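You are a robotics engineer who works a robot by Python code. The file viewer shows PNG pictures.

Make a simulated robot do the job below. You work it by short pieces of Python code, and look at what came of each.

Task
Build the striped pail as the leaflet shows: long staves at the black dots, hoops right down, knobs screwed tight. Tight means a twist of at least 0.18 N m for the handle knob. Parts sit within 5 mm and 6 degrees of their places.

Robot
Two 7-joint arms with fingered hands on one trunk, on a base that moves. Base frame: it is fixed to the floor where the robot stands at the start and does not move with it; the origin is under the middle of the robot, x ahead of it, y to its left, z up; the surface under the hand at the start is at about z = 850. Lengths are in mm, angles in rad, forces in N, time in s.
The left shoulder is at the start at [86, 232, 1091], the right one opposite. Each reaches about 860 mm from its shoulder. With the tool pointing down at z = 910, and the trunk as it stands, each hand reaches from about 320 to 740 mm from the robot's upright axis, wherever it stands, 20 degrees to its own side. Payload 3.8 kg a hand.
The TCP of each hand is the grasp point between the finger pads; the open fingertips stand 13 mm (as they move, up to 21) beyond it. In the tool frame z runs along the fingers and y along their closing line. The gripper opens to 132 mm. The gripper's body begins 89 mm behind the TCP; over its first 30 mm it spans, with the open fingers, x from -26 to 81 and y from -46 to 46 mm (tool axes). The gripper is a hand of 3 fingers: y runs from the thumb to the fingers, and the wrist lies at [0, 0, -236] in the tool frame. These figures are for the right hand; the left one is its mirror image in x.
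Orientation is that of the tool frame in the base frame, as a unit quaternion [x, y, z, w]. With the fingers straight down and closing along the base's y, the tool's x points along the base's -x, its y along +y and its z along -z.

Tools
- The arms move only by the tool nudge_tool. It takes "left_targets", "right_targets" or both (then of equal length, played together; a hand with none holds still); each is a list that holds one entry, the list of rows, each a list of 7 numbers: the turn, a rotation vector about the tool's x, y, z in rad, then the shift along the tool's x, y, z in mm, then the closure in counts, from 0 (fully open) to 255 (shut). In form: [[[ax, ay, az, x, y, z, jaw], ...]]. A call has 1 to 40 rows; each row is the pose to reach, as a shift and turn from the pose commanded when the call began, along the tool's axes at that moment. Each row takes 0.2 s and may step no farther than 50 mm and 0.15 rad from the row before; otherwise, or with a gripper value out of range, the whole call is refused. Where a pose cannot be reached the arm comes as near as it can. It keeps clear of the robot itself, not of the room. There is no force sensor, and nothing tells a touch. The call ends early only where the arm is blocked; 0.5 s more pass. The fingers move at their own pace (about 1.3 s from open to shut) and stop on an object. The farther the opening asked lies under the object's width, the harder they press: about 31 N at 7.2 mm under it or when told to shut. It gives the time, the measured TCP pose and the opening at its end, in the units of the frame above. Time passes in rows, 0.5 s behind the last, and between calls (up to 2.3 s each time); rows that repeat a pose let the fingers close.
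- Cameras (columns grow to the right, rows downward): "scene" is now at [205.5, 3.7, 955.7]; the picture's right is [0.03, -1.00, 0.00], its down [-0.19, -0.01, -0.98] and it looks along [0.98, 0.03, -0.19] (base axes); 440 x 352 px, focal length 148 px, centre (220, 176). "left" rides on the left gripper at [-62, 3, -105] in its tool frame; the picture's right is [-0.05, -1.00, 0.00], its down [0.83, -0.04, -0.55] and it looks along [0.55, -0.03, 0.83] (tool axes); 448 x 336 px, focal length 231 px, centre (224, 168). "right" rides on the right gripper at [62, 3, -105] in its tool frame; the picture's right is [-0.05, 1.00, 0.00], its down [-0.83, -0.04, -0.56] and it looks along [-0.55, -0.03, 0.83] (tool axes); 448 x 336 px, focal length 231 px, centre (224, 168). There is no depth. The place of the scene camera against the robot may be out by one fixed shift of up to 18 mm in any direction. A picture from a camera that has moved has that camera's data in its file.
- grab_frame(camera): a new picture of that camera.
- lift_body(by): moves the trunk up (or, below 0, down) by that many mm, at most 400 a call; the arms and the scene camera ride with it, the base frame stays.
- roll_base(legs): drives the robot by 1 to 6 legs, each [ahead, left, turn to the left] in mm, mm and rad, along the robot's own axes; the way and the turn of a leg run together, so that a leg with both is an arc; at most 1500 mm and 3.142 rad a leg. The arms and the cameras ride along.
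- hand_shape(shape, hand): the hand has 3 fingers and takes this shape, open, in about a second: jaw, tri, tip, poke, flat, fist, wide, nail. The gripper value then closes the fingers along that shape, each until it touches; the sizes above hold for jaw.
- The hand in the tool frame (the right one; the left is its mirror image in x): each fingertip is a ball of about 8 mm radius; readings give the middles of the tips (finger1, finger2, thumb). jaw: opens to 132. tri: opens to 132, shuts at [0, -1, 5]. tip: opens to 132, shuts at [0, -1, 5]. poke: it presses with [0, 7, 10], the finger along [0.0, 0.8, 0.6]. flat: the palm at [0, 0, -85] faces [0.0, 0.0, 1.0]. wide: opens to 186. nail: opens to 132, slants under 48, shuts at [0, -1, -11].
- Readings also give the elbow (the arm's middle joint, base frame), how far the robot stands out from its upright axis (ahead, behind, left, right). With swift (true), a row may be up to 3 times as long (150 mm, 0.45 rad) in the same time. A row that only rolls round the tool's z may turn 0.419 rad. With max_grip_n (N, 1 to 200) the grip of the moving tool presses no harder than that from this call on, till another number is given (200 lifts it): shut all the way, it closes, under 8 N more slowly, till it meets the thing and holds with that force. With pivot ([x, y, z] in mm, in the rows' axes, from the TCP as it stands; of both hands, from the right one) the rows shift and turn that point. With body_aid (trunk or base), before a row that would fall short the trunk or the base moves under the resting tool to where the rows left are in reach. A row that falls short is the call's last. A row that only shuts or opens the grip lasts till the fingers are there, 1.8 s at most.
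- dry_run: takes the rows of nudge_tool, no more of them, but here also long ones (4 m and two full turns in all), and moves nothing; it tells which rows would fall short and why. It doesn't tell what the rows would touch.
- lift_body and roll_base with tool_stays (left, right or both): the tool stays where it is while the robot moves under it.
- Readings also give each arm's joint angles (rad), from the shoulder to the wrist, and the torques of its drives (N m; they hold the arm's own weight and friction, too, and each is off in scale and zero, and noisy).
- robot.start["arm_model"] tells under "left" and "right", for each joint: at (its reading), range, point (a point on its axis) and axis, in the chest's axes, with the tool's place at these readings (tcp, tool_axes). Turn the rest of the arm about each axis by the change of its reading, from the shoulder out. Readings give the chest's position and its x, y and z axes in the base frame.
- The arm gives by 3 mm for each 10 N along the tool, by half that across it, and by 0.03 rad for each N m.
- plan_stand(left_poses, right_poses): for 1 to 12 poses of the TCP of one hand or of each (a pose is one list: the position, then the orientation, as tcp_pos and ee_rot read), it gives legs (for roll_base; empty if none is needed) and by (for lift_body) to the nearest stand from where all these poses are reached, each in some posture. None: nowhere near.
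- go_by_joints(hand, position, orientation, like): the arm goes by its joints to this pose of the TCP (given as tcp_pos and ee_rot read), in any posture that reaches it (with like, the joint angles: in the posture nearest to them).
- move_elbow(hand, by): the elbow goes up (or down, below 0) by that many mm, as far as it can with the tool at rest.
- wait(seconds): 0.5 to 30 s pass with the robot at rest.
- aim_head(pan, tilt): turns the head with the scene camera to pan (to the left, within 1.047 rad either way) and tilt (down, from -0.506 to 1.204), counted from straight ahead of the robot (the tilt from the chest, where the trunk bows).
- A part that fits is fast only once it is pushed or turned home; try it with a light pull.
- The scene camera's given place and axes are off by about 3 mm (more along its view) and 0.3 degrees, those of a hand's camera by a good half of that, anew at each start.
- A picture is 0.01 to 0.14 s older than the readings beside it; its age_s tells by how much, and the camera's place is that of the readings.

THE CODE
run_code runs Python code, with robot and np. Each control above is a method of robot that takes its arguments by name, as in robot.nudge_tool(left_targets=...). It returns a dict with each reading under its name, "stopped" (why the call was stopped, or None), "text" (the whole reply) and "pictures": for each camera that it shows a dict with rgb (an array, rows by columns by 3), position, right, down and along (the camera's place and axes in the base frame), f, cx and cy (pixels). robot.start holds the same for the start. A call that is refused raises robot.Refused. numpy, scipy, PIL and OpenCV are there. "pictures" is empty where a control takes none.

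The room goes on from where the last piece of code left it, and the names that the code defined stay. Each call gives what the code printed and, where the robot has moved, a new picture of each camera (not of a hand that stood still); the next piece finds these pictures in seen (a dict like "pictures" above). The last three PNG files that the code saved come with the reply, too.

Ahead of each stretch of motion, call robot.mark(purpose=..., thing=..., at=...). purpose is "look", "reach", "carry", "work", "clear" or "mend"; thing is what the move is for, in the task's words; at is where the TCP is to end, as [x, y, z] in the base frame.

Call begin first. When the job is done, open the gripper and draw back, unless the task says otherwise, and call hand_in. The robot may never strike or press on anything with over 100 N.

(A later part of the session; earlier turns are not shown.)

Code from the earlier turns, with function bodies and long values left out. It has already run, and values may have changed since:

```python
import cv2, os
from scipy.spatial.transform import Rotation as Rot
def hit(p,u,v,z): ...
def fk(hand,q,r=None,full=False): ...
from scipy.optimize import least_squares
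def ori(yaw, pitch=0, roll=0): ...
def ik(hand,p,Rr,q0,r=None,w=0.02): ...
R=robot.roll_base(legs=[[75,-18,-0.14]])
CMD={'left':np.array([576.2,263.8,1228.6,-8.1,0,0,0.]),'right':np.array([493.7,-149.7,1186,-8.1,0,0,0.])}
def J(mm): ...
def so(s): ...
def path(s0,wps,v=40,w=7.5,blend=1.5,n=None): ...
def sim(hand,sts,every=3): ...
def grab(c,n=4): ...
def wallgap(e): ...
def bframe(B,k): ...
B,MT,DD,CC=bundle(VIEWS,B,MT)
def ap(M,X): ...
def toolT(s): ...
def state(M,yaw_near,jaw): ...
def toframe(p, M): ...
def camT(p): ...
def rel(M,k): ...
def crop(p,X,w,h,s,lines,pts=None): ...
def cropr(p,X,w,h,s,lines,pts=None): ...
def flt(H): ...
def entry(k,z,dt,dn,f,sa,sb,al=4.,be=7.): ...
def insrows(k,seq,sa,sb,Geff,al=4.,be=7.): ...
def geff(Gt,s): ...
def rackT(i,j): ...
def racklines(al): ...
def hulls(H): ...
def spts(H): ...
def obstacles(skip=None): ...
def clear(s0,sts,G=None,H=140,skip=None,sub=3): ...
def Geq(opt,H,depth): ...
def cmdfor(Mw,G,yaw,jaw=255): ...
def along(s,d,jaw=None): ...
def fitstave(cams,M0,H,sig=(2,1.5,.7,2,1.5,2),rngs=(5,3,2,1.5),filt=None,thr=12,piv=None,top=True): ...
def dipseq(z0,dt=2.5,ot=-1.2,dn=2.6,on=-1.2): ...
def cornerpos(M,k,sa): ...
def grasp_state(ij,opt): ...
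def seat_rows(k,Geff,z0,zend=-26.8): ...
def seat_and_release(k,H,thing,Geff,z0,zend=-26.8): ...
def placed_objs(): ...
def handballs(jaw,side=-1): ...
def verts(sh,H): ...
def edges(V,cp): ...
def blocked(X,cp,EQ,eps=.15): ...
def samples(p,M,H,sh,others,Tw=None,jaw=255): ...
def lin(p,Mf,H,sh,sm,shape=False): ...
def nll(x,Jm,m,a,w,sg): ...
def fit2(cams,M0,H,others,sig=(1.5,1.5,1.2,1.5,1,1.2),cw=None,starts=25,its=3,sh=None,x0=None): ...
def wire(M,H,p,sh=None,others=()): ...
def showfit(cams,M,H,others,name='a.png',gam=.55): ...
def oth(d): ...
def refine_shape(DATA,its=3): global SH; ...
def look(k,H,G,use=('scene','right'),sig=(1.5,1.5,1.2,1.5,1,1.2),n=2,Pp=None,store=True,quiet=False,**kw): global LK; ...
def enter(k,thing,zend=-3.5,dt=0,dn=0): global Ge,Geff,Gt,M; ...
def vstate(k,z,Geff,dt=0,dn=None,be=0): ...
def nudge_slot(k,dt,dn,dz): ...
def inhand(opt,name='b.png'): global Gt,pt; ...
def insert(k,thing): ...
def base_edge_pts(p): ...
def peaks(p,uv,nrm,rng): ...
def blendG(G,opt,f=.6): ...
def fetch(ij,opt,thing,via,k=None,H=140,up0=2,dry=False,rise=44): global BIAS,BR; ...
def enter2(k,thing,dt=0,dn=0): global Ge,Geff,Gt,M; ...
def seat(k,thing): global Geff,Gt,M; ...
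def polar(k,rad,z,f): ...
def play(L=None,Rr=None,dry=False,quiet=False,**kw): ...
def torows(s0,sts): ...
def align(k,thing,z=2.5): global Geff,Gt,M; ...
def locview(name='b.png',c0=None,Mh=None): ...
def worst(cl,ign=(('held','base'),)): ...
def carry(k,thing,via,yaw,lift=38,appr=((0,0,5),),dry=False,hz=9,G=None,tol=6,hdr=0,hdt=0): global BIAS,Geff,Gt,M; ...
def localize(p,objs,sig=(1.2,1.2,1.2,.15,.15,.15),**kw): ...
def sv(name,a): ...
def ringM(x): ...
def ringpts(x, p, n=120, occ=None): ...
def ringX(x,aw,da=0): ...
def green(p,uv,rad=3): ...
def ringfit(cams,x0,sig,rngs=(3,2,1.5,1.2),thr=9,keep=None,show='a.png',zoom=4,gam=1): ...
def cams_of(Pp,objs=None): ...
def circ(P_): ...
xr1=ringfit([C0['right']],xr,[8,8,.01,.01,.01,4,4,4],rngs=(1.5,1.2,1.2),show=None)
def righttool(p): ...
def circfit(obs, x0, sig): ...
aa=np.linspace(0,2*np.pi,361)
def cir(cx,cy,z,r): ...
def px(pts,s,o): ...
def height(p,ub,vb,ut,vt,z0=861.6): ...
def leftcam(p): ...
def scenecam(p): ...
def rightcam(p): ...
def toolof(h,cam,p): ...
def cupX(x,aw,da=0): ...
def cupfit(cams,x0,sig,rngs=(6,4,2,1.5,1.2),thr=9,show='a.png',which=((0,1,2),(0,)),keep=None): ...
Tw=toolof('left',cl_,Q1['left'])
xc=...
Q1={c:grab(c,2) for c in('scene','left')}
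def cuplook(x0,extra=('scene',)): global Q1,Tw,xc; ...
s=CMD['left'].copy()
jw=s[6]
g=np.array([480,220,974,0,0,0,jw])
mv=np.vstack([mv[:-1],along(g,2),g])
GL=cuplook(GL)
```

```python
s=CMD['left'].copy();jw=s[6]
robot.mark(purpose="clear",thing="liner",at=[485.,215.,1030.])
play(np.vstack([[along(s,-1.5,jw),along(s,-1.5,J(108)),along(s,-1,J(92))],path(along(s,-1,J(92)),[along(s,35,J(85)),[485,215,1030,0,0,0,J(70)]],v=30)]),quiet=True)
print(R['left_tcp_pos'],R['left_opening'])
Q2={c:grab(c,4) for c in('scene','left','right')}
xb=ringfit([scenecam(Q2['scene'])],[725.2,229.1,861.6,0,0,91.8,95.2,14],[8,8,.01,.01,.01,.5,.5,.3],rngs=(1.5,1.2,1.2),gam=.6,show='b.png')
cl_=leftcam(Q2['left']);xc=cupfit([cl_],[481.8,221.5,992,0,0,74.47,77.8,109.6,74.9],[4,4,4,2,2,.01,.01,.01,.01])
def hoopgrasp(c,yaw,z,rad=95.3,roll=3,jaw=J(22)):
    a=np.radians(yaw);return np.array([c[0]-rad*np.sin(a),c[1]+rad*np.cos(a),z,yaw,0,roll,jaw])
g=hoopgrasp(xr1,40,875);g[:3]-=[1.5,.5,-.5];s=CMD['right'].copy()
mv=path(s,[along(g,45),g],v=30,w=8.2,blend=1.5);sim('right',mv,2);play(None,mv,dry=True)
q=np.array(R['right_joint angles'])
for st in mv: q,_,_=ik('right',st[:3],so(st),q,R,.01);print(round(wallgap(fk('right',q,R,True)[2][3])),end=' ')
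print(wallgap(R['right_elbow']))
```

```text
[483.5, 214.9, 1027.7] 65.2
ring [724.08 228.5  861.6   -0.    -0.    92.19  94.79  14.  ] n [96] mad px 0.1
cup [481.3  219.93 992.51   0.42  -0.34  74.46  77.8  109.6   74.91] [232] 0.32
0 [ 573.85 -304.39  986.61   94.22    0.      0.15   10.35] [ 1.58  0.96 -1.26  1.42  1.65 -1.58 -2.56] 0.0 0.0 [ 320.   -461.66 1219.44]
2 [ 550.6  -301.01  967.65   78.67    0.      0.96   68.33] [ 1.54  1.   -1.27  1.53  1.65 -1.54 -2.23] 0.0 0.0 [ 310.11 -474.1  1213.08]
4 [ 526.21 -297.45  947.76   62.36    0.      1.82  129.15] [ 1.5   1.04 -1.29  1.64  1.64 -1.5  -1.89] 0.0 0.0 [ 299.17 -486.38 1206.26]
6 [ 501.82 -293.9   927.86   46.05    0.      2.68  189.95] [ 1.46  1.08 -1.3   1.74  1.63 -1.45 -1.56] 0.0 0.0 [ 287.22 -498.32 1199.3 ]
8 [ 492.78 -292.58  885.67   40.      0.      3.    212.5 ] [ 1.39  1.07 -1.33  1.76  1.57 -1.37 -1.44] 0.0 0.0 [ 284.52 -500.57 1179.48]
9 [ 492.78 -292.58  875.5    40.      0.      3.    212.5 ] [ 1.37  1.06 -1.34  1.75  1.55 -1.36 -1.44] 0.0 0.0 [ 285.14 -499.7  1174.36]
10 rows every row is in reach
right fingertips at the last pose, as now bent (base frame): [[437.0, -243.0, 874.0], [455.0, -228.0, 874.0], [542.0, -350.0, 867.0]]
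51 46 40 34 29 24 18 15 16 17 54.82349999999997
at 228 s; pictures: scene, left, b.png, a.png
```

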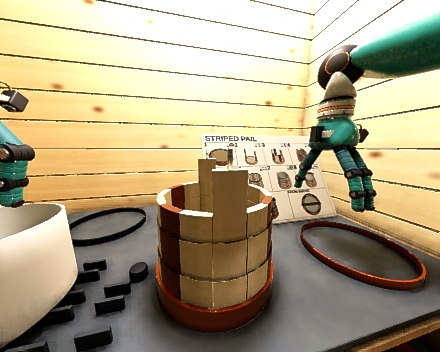

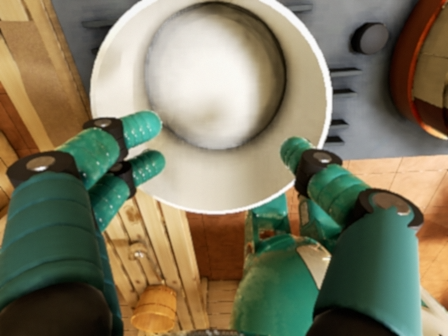

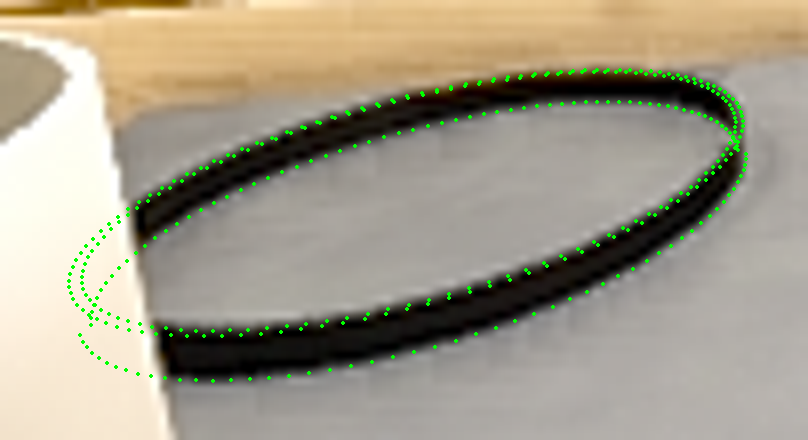

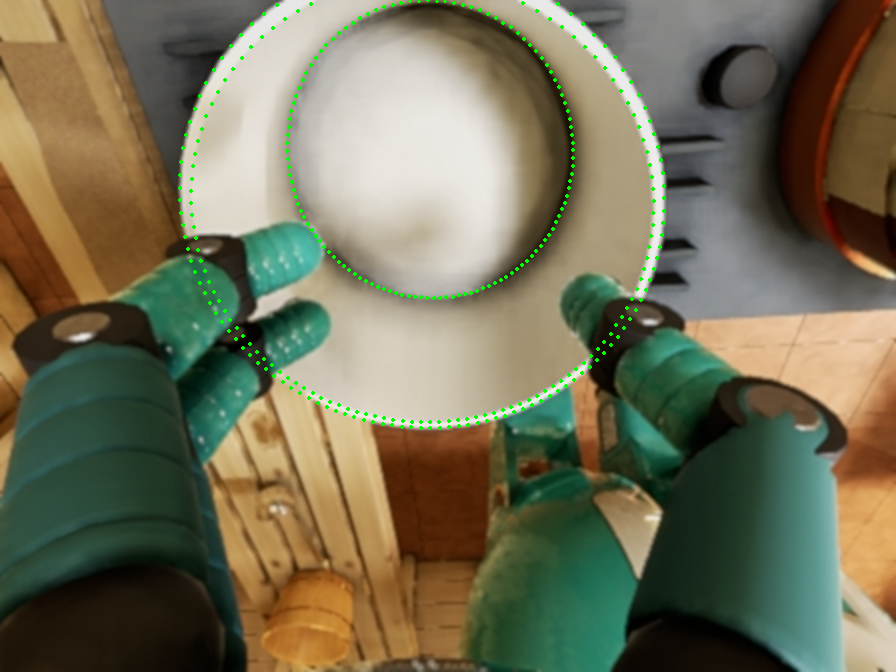

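```python
LINER=dict(c=np.array([481.3,220.]),r=78,top=992.5)
def gaps(mv):
    q=np.array(R['right_joint angles']);o=[]
    for st in mv: q,_,_=ik('right',st[:3],so(st),q,R,.01);o.append(round(wallgap(fk('right',q,R,True)[2][3])))
    return o
g=hoopgrasp(xr1,12,875);g[:3]-=[1.5,.5,-.5];s=CMD['right'].copy()
mv=path(s,[g+[3,-3,40,9,0,0,0],along(g,12),g],v=30,w=9,blend=1.5);print(mv.round(1),gaps(mv))
if min(gaps(mv))>22:
    robot.mark(purpose="reach",thing="red hoop",at=[float(v) for v in g[:3]])
    play(None,mv,quiet=True);print(R['right_tcp_pos'],R['right_opening'],R['right_fingertips'],R['right_joint angles'],R['right_joint torques'],wallgap(R['right_elbow']))
    Q2={c:grab(c,3) for c in('scene','right')};cr_=rightcam(Q2['right']);Tw=toolof('right',cr_,Q2['right']);print(state(Tw,12,0))
    x=ringfit([cr_],[*xr1[:5],94.4,97.8,14],[3,3,3,.5,.5,.01,.01,.01],rngs=(4,3,2,1.5),show='a.png');print('ring in tool',ap(np.linalg.inv(Tw),x[:3]))
```

```text
[[ 576.5 -303.9  987.3   94.2    0.     0.1    7.7]
 [ 572.5 -301.   979.9   86.7    0.     0.4   28.7]
 [ 567.9 -297.7  971.6   78.2    0.     0.7   52.5]
 [ 563.4 -294.4  963.3   69.7    0.     1.1   76.3]
 [ 558.8 -291.   954.9   61.2    0.     1.4  100.1]
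 [ 554.2 -287.7  946.6   52.7    0.     1.7  123.9]
 [ 549.7 -284.4  938.2   44.2    0.     2.1  147.6]
 [ 545.1 -281.1  929.9   35.7    0.     2.4  171.4]
 [ 540.5 -277.8  921.5   27.2    0.     2.8  195.1]
 [ 536.6 -274.6  906.6   18.7    0.     3.   210.3]
 [ 534.5 -272.7  884.5   13.     0.     3.   212.5]
 [ 534.2 -272.4  875.5   12.     0.     3.   212.5]] [53, 52, 51, 50, 48, 47, 45, 43, 42, 40, 41, 41]
[535.5, -264.8, 886.3] 21.7 [[11.4, 14.1, 2.0], [-12.0, 14.1, 3.5], [-0.5, -12.3, 1.1]] [1.405, 0.942, -1.316, 1.581, 1.574, -1.36, -1.007] [3.75, 5.96, -2.32, -2.44, -2.57, -0.7, -0.06] 38.853800000000035
[ 536.34 -266.02  886.27   12.39    0.57    4.18    0.  ]
ring [ 559.29 -361.05  859.9    -3.42    4.13   94.4    97.8    14.  ] n [40] mad px 0.72
ring in tool [ -1.76 -99.4   19.19]
at 230 s; pictures: scene, right, left, a.png
```

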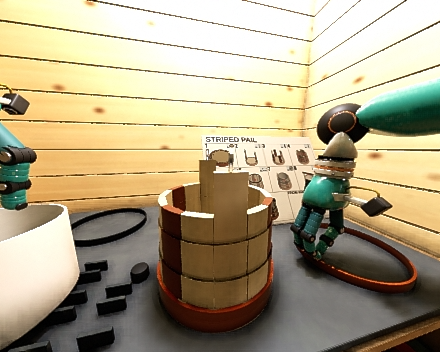

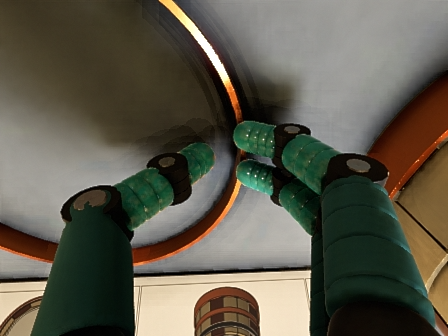

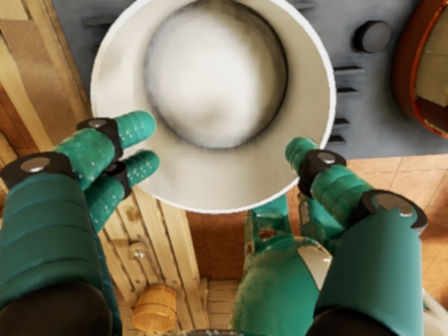

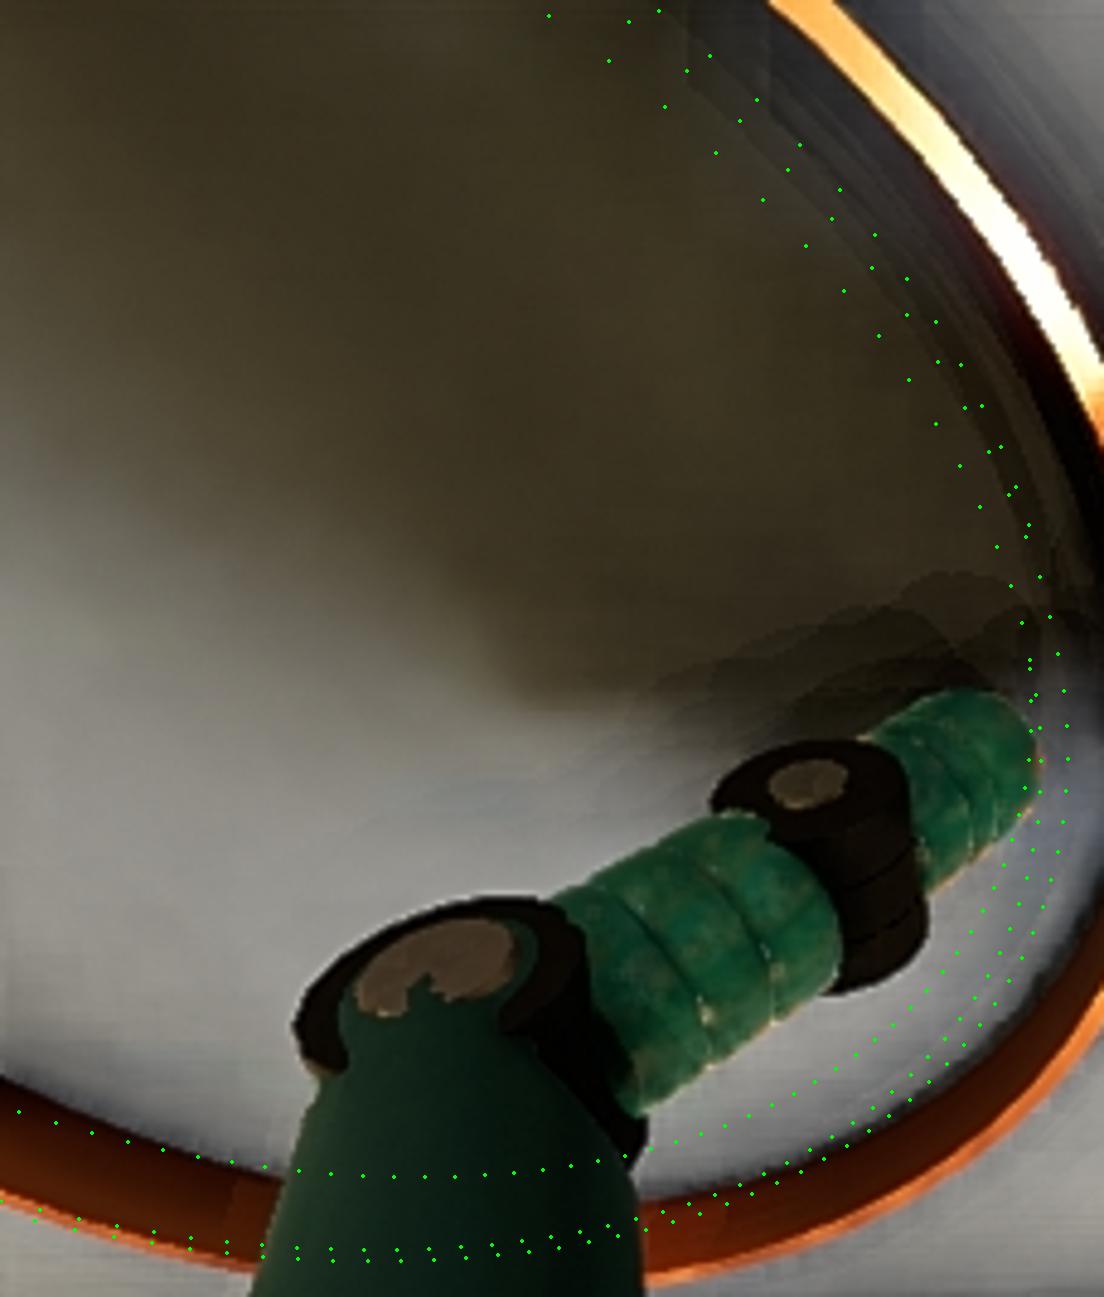

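```python
cs_=scenecam(Q2['scene'])
cc=circ([hit(cr_,u,v,875.6) for u,v in[(173,0),(215,45),(240,110),(225,220),(150,262),(30,257)]]);print(cc)
x=ringfit([cr_,cs_],[cc[0],cc[1],861.6,0,0,94.4,97.8,14],[3,3,3,.5,.5,.01,.01,.01],rngs=(4,3,2,1.5),show='a.png');print('ring in tool',ap(np.linalg.inv(Tw),x[:3]))
x=ringfit([cs_],[cc[0],cc[1],861.6,0,0,94.4,97.8,14],[3,3,.1,.01,.01,.01,.01,.01],rngs=(4,3,2,1.5),show=None)
print(R['text'])
sv('b.png',cv2.resize(Q2['scene']['rgb'][150:310,260:440],None,fx=7,fy=7,interpolation=cv2.INTER_CUBIC))
```

```text
(np.float64(555.3529089806889), np.float64(-345.4459596949288), np.float64(98.08300078070287))
ring [ 554.66 -346.63  862.32    0.14    0.17   94.4    97.8    14.01] n [103, 123] mad px 0.28
ring in tool [ -0.36 -84.19  17.86]
ring [ 555.05 -347.66  861.63   -0.      0.     94.4    97.8    14.  ] n [124] mad px 0.32
clock: 230.5
left_tcp_pos: [482.0, 216.8, 1026.9]
left_ee_rot: [-0.001, 1.0, -0.003, 0.003]
left_opening: 69.4
left_shape: jaw
left_fingertips: [[-11.3, 42.5, 5.3], [11.6, 43.7, 4.5], [0.0, -43.9, 3.1]]
left_joint angles: [1.888, 1.548, -1.653, 2.122, -1.286, 1.382, -0.527]
left_joint torques: [15.59, 1.23, 6.59, -3.76, 0.01, 0.09, 0.05]
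left_elbow: [308.5, 457.7, 1307.9]
right_tcp_pos: [535.5, -264.8, 886.3]
right_ee_rot: [-0.109, 0.993, 0.037, 0.002]
right_opening: 21.7
right_shape: jaw
right_fingertips: [[11.4, 14.1, 2.0], [-12.0, 14.1, 3.5], [-0.5, -12.3, 1.1]]
right_joint angles: [1.405, 0.942, -1.316, 1.581, 1.574, -1.36, -1.007]
right_joint torques: [3.75, 5.96, -2.32, -2.44, -2.57, -0.7, -0.06]
right_elbow: [309.8, -475.2, 1172.1]
right joints allow a turn about the tool's z of: [4.014, -1.92]
trunk travel left (down, up): [-480.0, 2.0]
robot x, y, heading: [73.2, -20.6, -0.142]
stands out: [547.0, 280.0, 585.0, 481.0]
chest position: [56.2, -19.4, 1181.6]
chest axes: [[0.9819, -0.1384, -0.1292], [0.1394, 0.9902, -0.0009], [0.1281, -0.0171, 0.9916]]
head pan, tilt: [0.033, 0.187]
at 230 s; pictures: a.png, b.png
```

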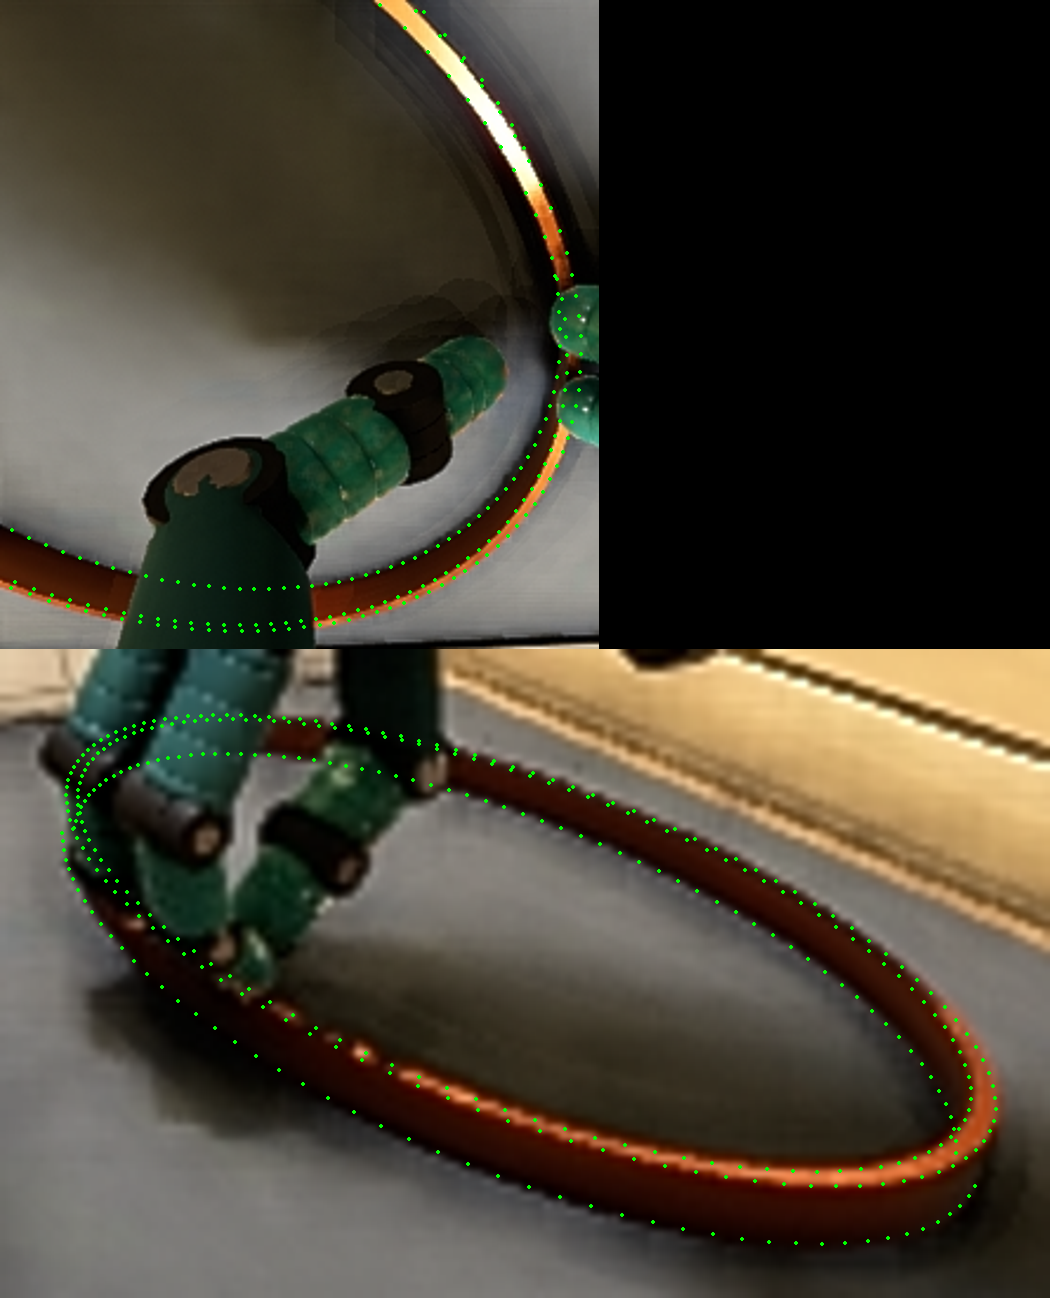

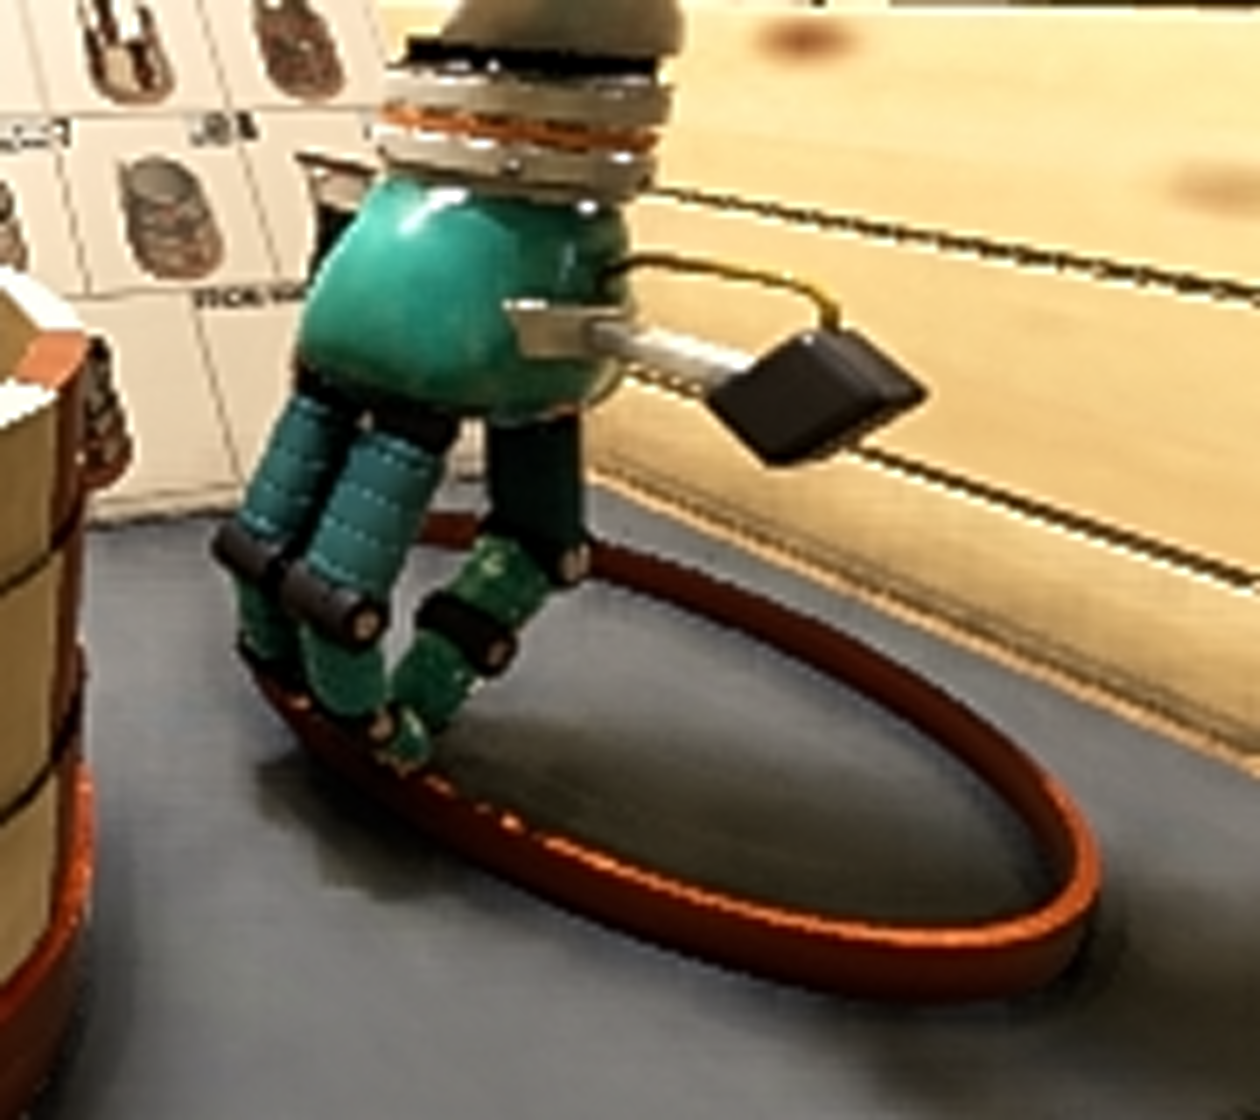

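```python
g=hoopgrasp([555,-347],12,896,jaw=J(36));g[:3]-=[1.5,.5,-.5]
robot.mark(purpose="mend",thing="red hoop",at=[float(v) for v in g[:3]])
s=CMD['right'].copy()
play(None,[[534.5,-268,884,12,0,3,s[6]],[534.5,-265,893,12,0,3,J(28)],along(g,1),g],quiet=True);print(R['right_tcp_pos'],R['right_opening'],R['right_fingertips'],R['right_joint torques'])
def rlook(x0,sig,h='right',dims=(94.4,97.8,14),use_scene=True,rngs=(4,3,2,1.5),keep=None,gam=1,n=3):
    global Q2,Tw,cams
    Q2={c:grab(c,n) for c in('scene',h)};ch=(rightcam if h=='right' else leftcam)(Q2[h]);Tw=toolof(h,ch,Q2[h]);print('tool seen - cmd',(state(Tw,CMD[h][3],0)-CMD[h])[:6])
    cams=[ch]+([scenecam(Q2['scene'])] if use_scene else [])
    x=ringfit(cams,[*x0,*dims],[*sig,.01,.01,.01],rngs=rngs,show='a.png',keep=keep,gam=gam);print('ring in tool',ap(np.linalg.inv(Tw),x[:3]));return x
x=rlook([555,-347,861.8,0,0],[4,4,2,.3,.3],rngs=(6,4,3,2,1.5))
```

```text
[534.5, -252.6, 896.4] 36.9 [[11.6, 25.6, 4.8], [-12.2, 26.3, 5.1], [0.3, -27.3, 3.9]] [11.64, 4.26, 7.21, 1.15, 0.29, 0.04, -0.15]
tool seen - cmd [1.37 0.97 0.19 0.11 0.09 0.17]
ring [ 553.96 -345.84  861.66   -0.79    0.7    94.4    97.8    14.  ] n [108, 129] mad px 0.36
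ring in tool [  0.97 -96.22  29.75]
at 232 s; pictures: scene, right, a.png
```

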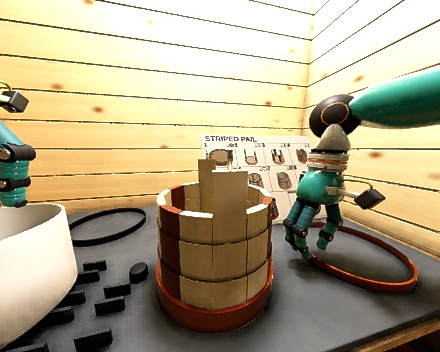

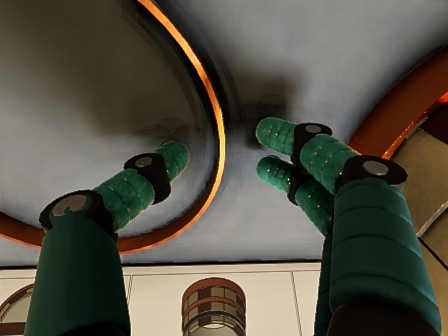

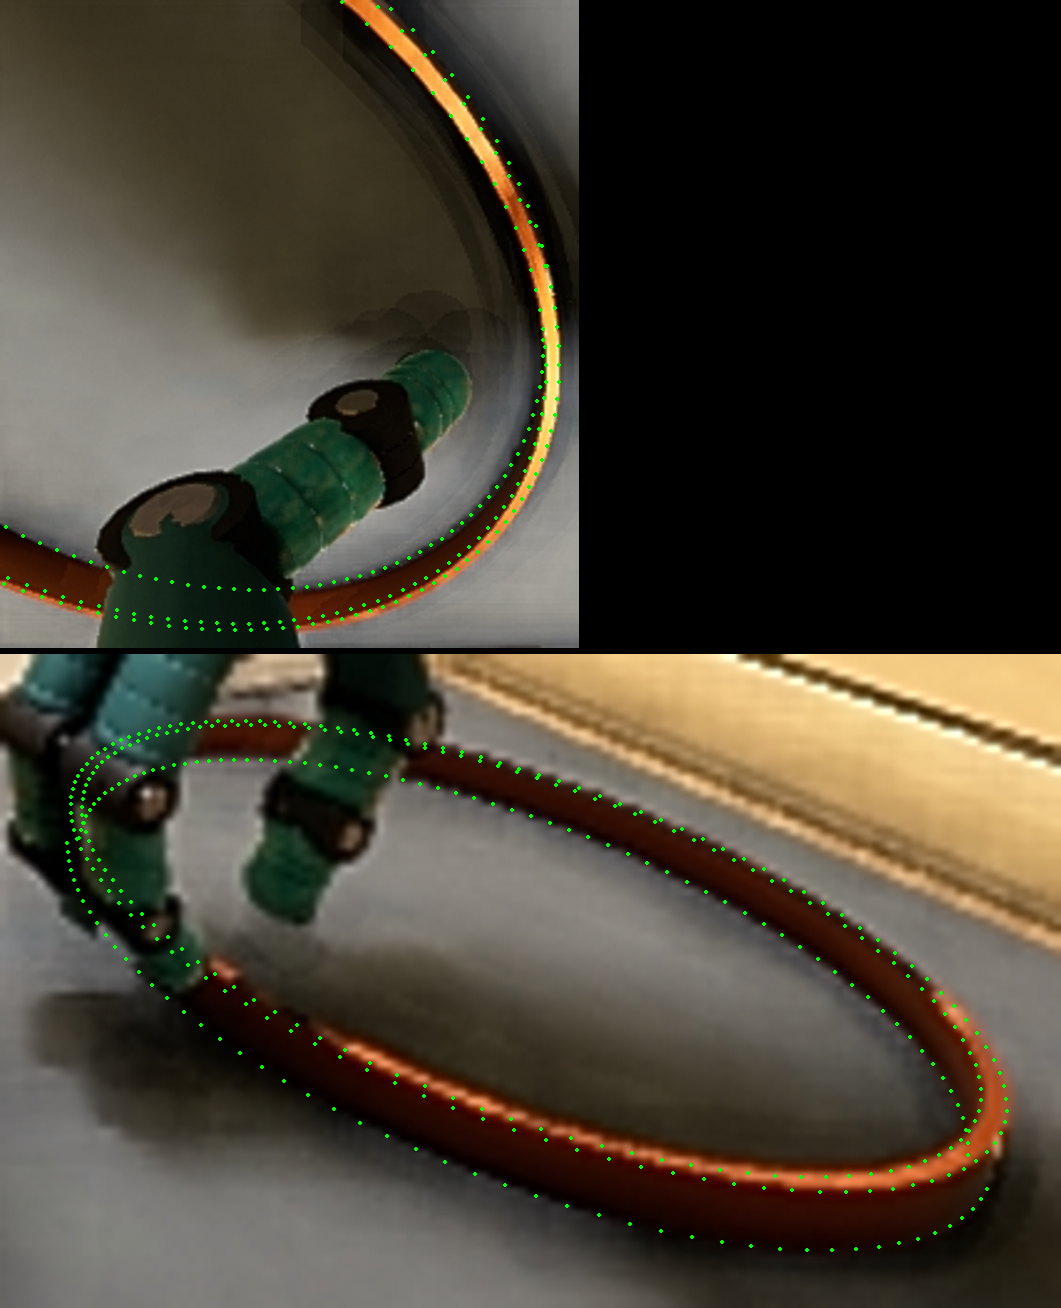

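```python
s=CMD['right'].copy();s[1]+=.3
def atz(s,z,jaw=None):
    s=s.copy();s[2]=z
    if jaw is not None: s[6]=jaw
    return s
robot.mark(purpose="reach",thing="red hoop",at=[float(v) for v in atz(s,875)[:3]])
play(None,[atz(s,886),atz(s,878),atz(s,876),atz(s,875.6,205),atz(s,875.2,222),atz(s,875,234),atz(s,875,246),atz(s,875,255)],quiet=True);print(R['right_tcp_pos'],R['right_opening'],R['right_fingertips'],R['right_joint torques'])
x=rlook([*x[:3],0,0],[4,4,2,2,2])
```

```text
[534.9, -254.0, 875.0] 9.7 [[12.1, 6.3, 2.3], [-12.0, 7.7, 1.4], [-0.5, -4.9, 0.8]] [12.31, 4.15, 7.35, 1.14, 0.36, -0.03, -0.19]
tool seen - cmd [ 2.29  0.13 -0.47  0.05  0.14  0.17]
ring [ 554.45 -345.79  861.09   -0.9     0.1    94.4    97.8    14.  ] n [75, 123] mad px 0.38
ring in tool [  1.16 -94.36   8.24]
at 235 s; pictures: scene, right, a.png
```

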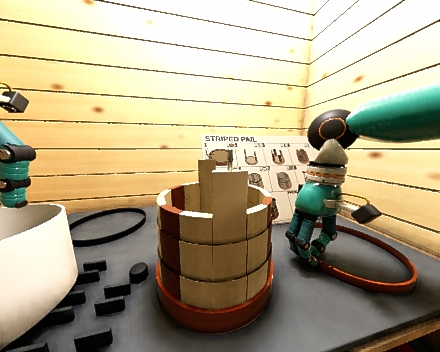

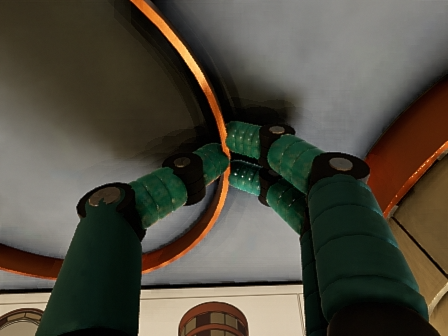

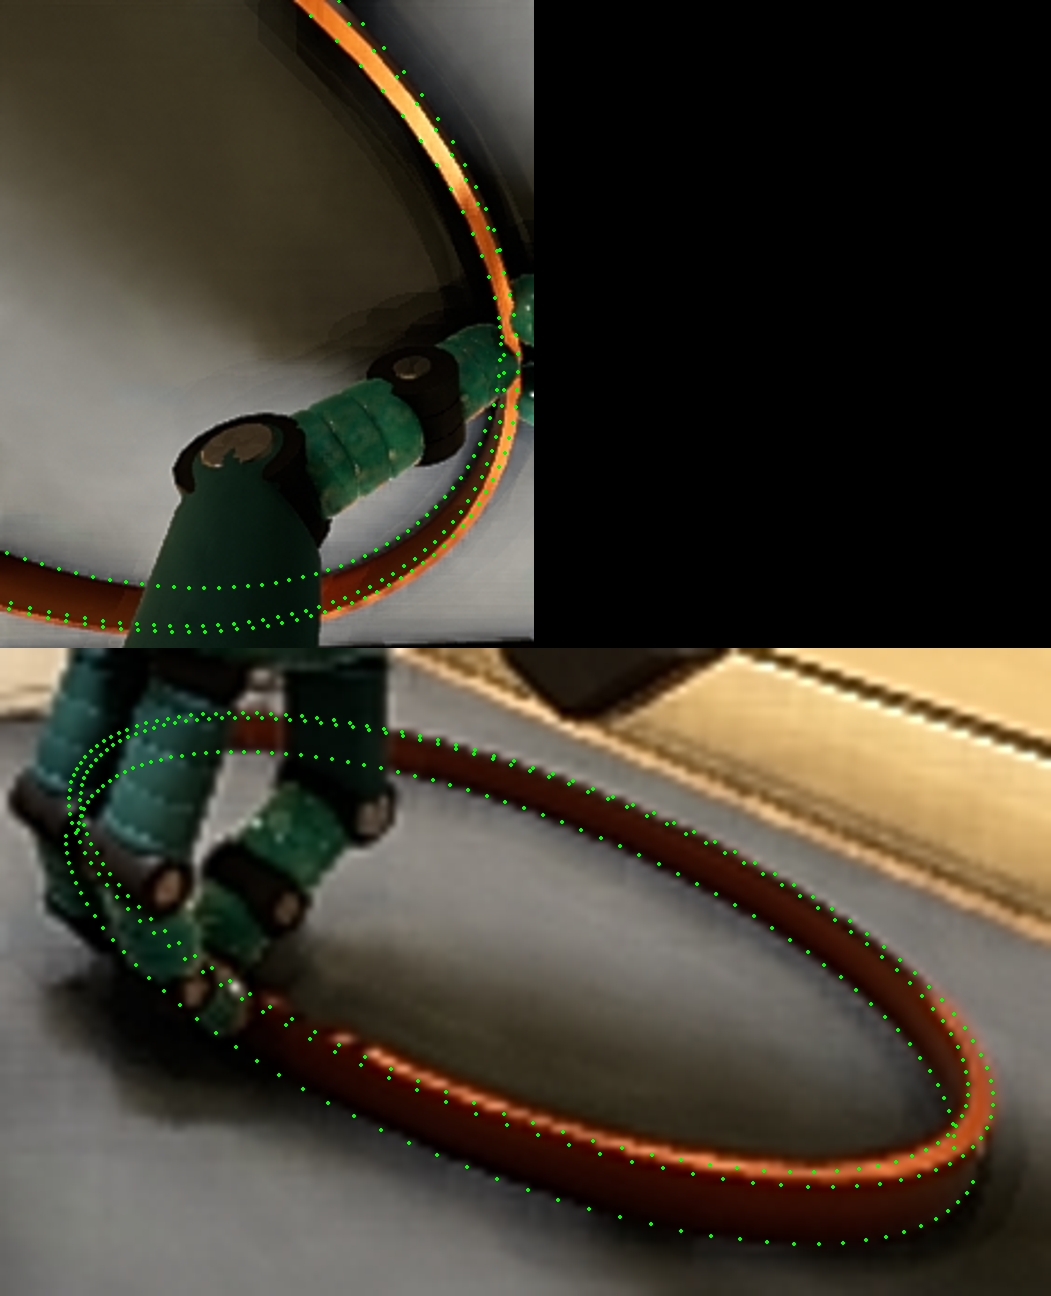

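```python
s=CMD['right'].copy()
robot.mark(purpose="carry",thing="red hoop",at=[float(v) for v in along(s,45)[:3]])
play(None,[along(s,d) for d in(4,11,19,28,37,45)],quiet=True);print(R['right_tcp_pos'],R['right_opening'],R['right_fingertips'],R['right_joint torques'])
Q2={c:grab(c,3) for c in('scene','right')}
sv('b.png',cv2.resize(Q2['scene']['rgb'][150:310,260:440],None,fx=7,fy=7,interpolation=cv2.INTER_CUBIC))
sv('a.png',cv2.resize(Q2['right']['rgb'],None,fx=3,fy=3,interpolation=cv2.INTER_CUBIC))
```

```text
[534.7, -252.7, 920.3] 8.6 [[12.1, 6.3, 2.3], [-12.3, 7.9, 3.0], [-0.4, -5.9, -0.1]] [12.9, 4.15, 7.6, 0.22, 0.24, -0.02, -0.07]
at 236 s; pictures: scene, right, b.png, a.png
```

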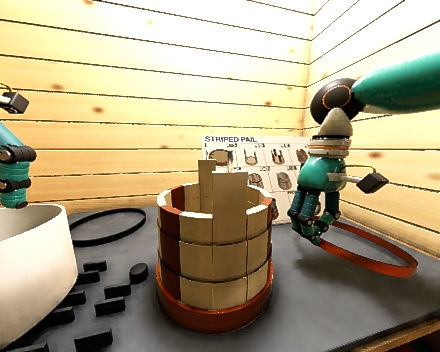

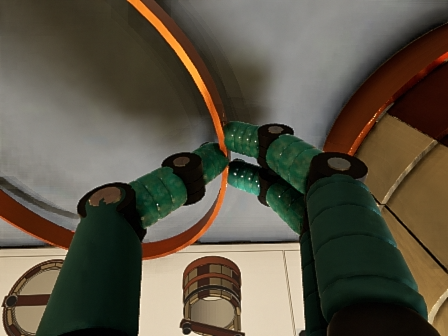

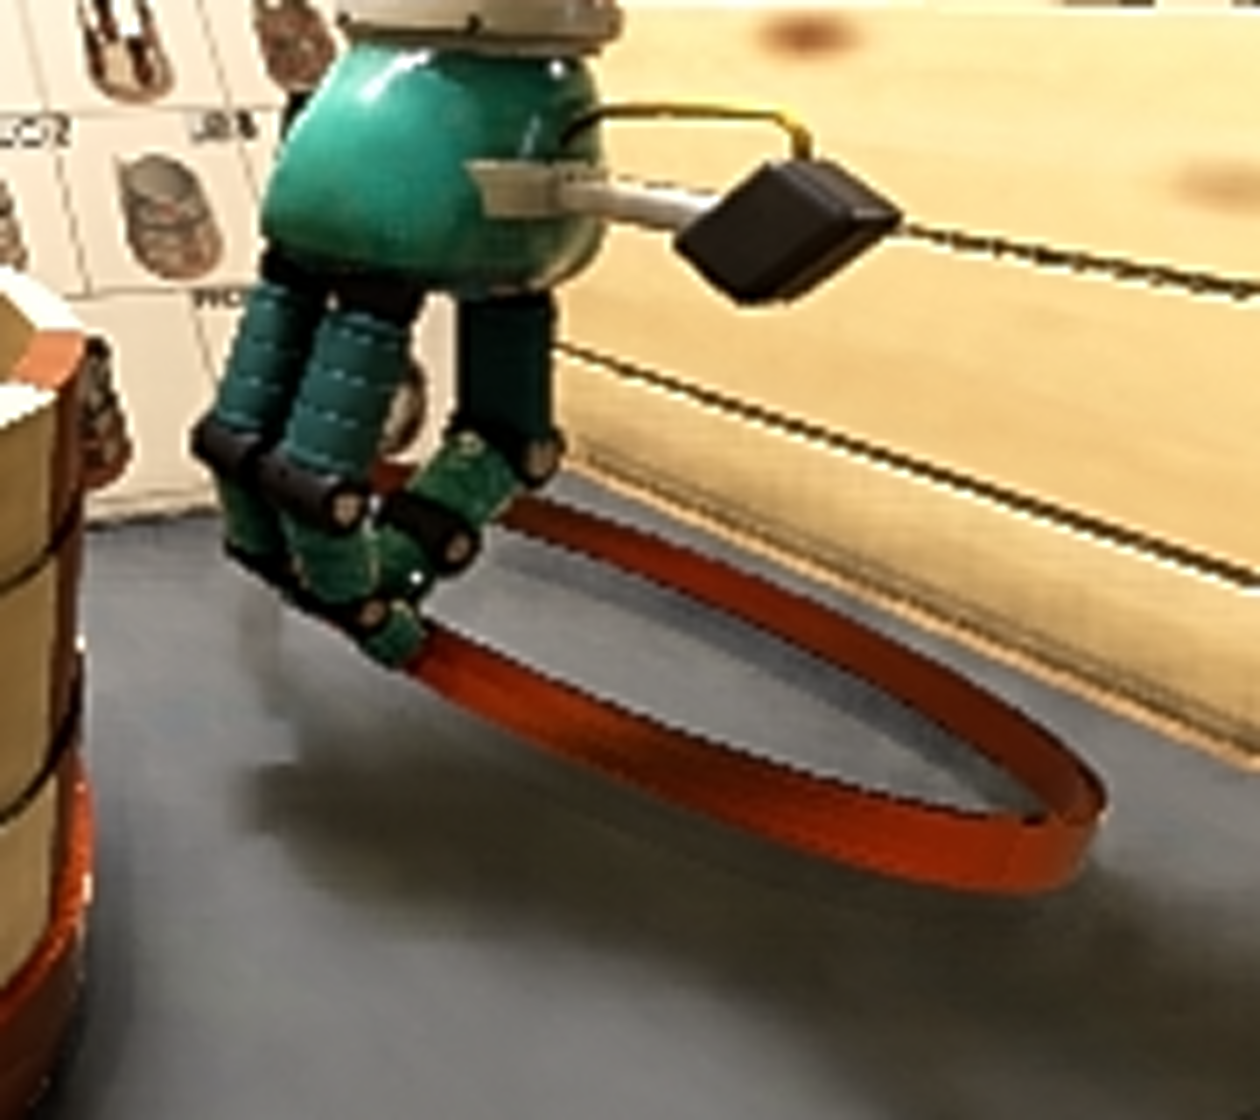

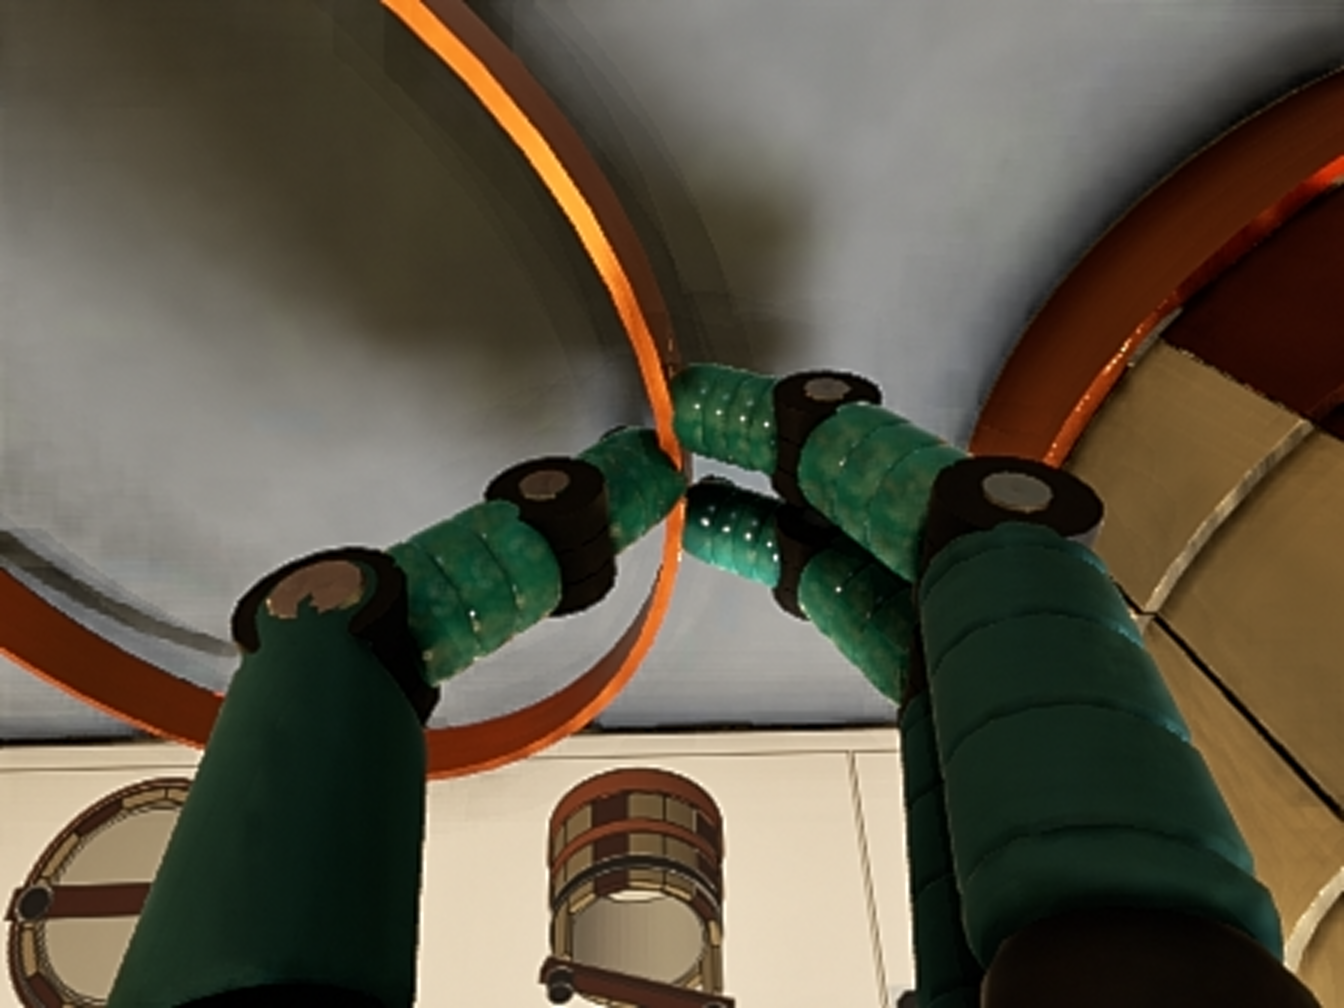

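```python
def ringguess(Tw,tilt,rad=95,zt=12.):
    # ring hinged at the pinch; tilt = droop of the far side against the level (deg)
    y=Tw[:3,1].copy();y[2]=0;y/=np.linalg.norm(y);ax=np.cross(y,[0,0,1.]);Rr=Rot.from_rotvec(ax*np.radians(tilt))
    c=ap(Tw,[0,.5,1.5])+Rr.apply(-rad*y-[0,0,zt]);rv=np.degrees(Rr.as_rotvec());return [*c,rv[0],rv[1]]
Tw=toolof('right',rightcam(Q2['right']),Q2['right'])
for tl in (10,13):
    x=rlook(ringguess(Tw,tl),[3,3,3,3,3],rngs=(6,4,3,2,1.5));print('lowest',ringX(x,np.c_[aa,np.full(361,2)])[:,2].min())
print(R['right_joint torques'])
```

```text
tool seen - cmd [1.88 1.59 0.3  0.07 0.11 0.26]
ring [ 554.94 -339.89  889.37   11.31    1.89   94.4    97.8    14.01] n [133, 96] mad px 0.36
ring in tool [ -0.6  -91.23  25.79]
lowest 869.9321110108372
tool seen - cmd [1.88 1.59 0.3  0.07 0.11 0.26]
ring [ 554.94 -339.89  889.37   11.31    1.89   94.4    97.8    14.01] n [133, 96] mad px 0.35
ring in tool [ -0.6  -91.23  25.79]
lowest 869.9302839531589
[12.9, 4.15, 7.6, 0.22, 0.24, -0.02, -0.07]
at 236 s; pictures: a.png
```

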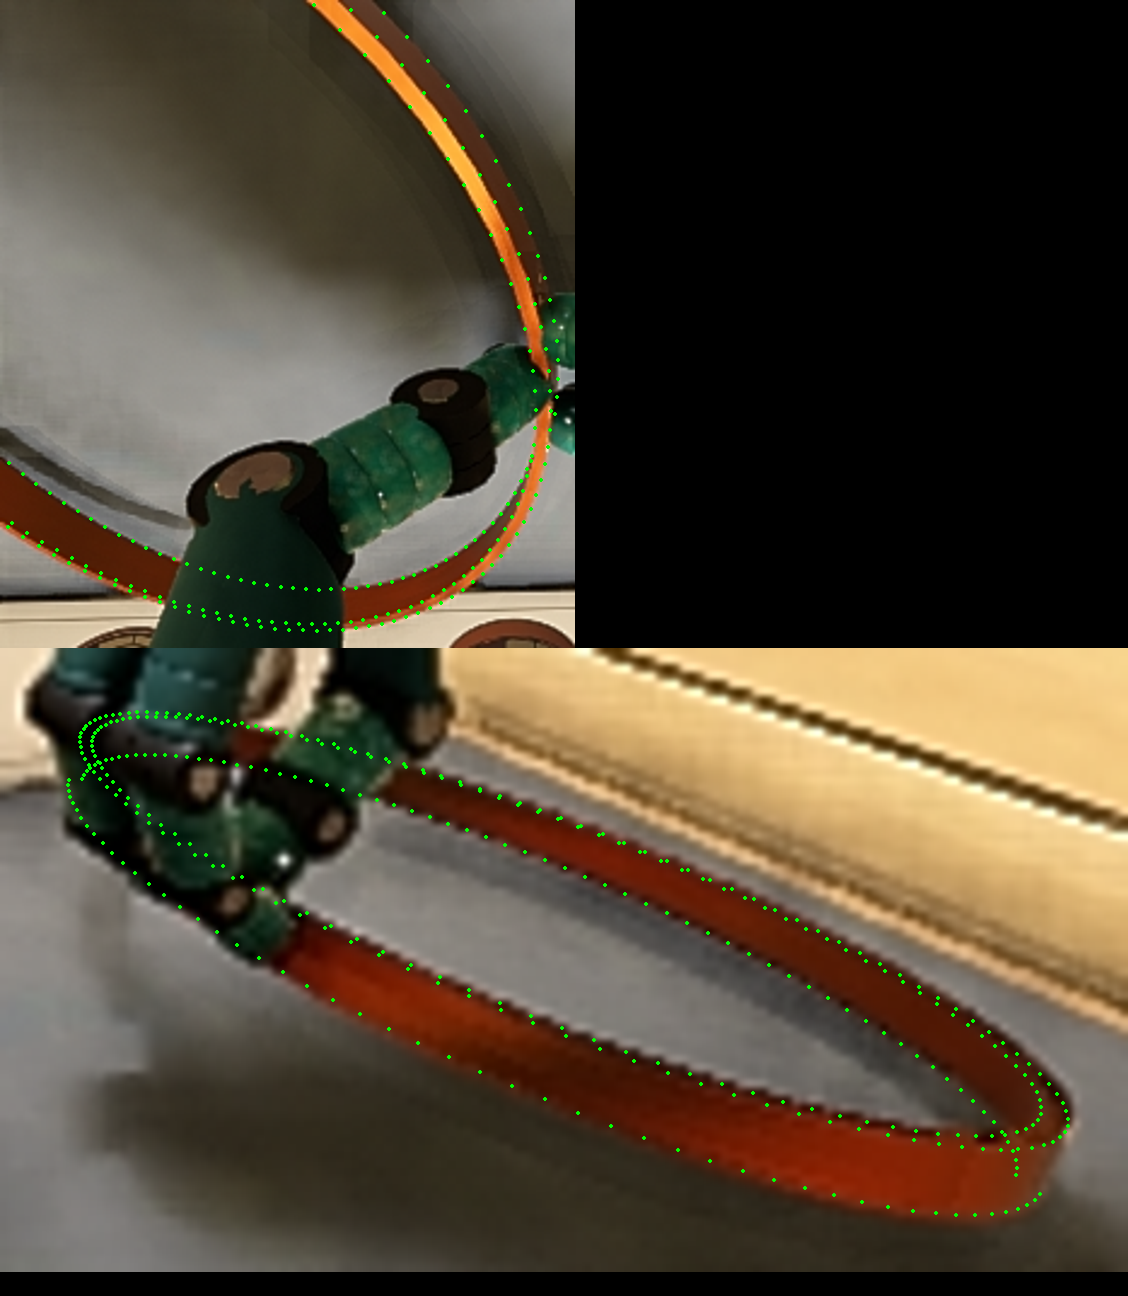

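```python
def ringG(x): return np.linalg.inv(Tw)@ringM(x)
def ringstate(G,c,yaw,droop,bias,side=0):
    # tool state that puts the ring's bottom centre at c, far side low by droop
    def f(pr):
        nz=ori(yaw,pr[0],pr[1]).apply(G[:3,2]);a=np.radians(yaw);y=np.array([-np.sin(a),np.cos(a),0]);xx=np.array([np.cos(a),np.sin(a),0])
        return [nz@y+np.sin(np.radians(droop)),nz@xx-np.sin(np.radians(side))]
    pr=least_squares(f,[0,0]).x
    return np.array([*(np.array(c)-ori(yaw,*pr).apply(G[:3,3])-bias),yaw,pr[0],pr[1],255])
G=ringG(x);s=CMD['right'].copy();PC=np.array([B['cx'],B['cy']]);bR=np.array([1.5,1,0.5])
hov=ringstate(G,[*PC,1104],6.6,2.5,bR);print(hov)
w1=along(s,25);w1[5]=1;w2=np.array([532,-235,1040,10,0,hov[5],255]);w3=hov.copy();w3[1]=-130;w3[2]+=2;w3[3]=8
mv=path(s,[w1,w2,w3,hov],v=30,w=3,blend=3.5);print(mv.round(1),gaps(mv))
for st in mv:
    X=ap(toolT(st)@G,cir(0,0,0,96))+bR;d=min(np.hypot(np.linalg.norm(X[:,:2]-bframe(B,k)[0][:2]-87*bframe(B,k)[1][:2],axis=1),np.maximum(X[:,2]-1083,0)).min() for k in(0,7));print(round(d),round(X[:,2].min()),end=' | ')
play(None,mv,dry=True)
```

```text
[ 523.41   27.03 1120.11    6.6    -0.41   -5.69  255.  ]
[[ 533.7 -253.9  924.5   12.     0.     2.6  255. ]
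 [ 533.6 -252.9  936.3   11.9    0.     1.8  255. ]
 [ 533.4 -250.4  955.5   11.6    0.     0.3  255. ]
 [ 533.  -246.4  981.7   11.2    0.    -1.6  255. ]
 [ 532.4 -239.4 1009.    10.6   -0.    -3.4  255. ]
 [ 531.4 -227.8 1033.4   10.1   -0.    -4.7  255. ]
 [ 530.1 -211.8 1055.2    9.6   -0.1   -5.4  255. ]
 [ 528.4 -191.3 1074.2    9.2   -0.2   -5.7  255. ]
 [ 526.6 -168.7 1091.8    8.7   -0.3   -5.7  255. ]
 [ 525.1 -144.9 1106.1    8.3   -0.3   -5.7  255. ]
 [ 524.1 -119.6 1115.8    8.    -0.4   -5.7  255. ]
 [ 523.5  -92.6 1120.7    7.7   -0.4   -5.7  255. ]
 [ 523.4  -64.2 1121.3    7.4   -0.4   -5.7  255. ]
 [ 523.4  -35.5 1120.9    7.2   -0.4   -5.7  255. ]
 [ 523.4   -8.8 1120.6    6.9   -0.4   -5.7  255. ]
 [ 523.4   10.7 1120.3    6.7   -0.4   -5.7  255. ]
 [ 523.4   22.6 1120.2    6.6   -0.4   -5.7  255. ]
 [ 523.4   27.  1120.1    6.6   -0.4   -5.7  255. ]] [46, 47, 51, 56, 64, 75, 88, 104, 122, 141, 163, 186, 212, 240, 267, 287, 301, 306]
192 877 | 191 892 | 189 915 | 185 948 | 179 981 | 168 1010 | 152 1034 | 133 1054 | 111 1071 | 90 1086 | 70 1095 | 51 1100 | 35 1101 | 25 1101 | 23 1100 | 23 1100 | 23 1100 | 23 1100 | 18 rows every row is in reach
right fingertips at the last pose, as now bent (base frame): [[511.0, 32.0, 1117.0], [534.0, 36.0, 1116.0], [524.0, 21.0, 1121.0]]
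at 236 s; pictures: scene
```

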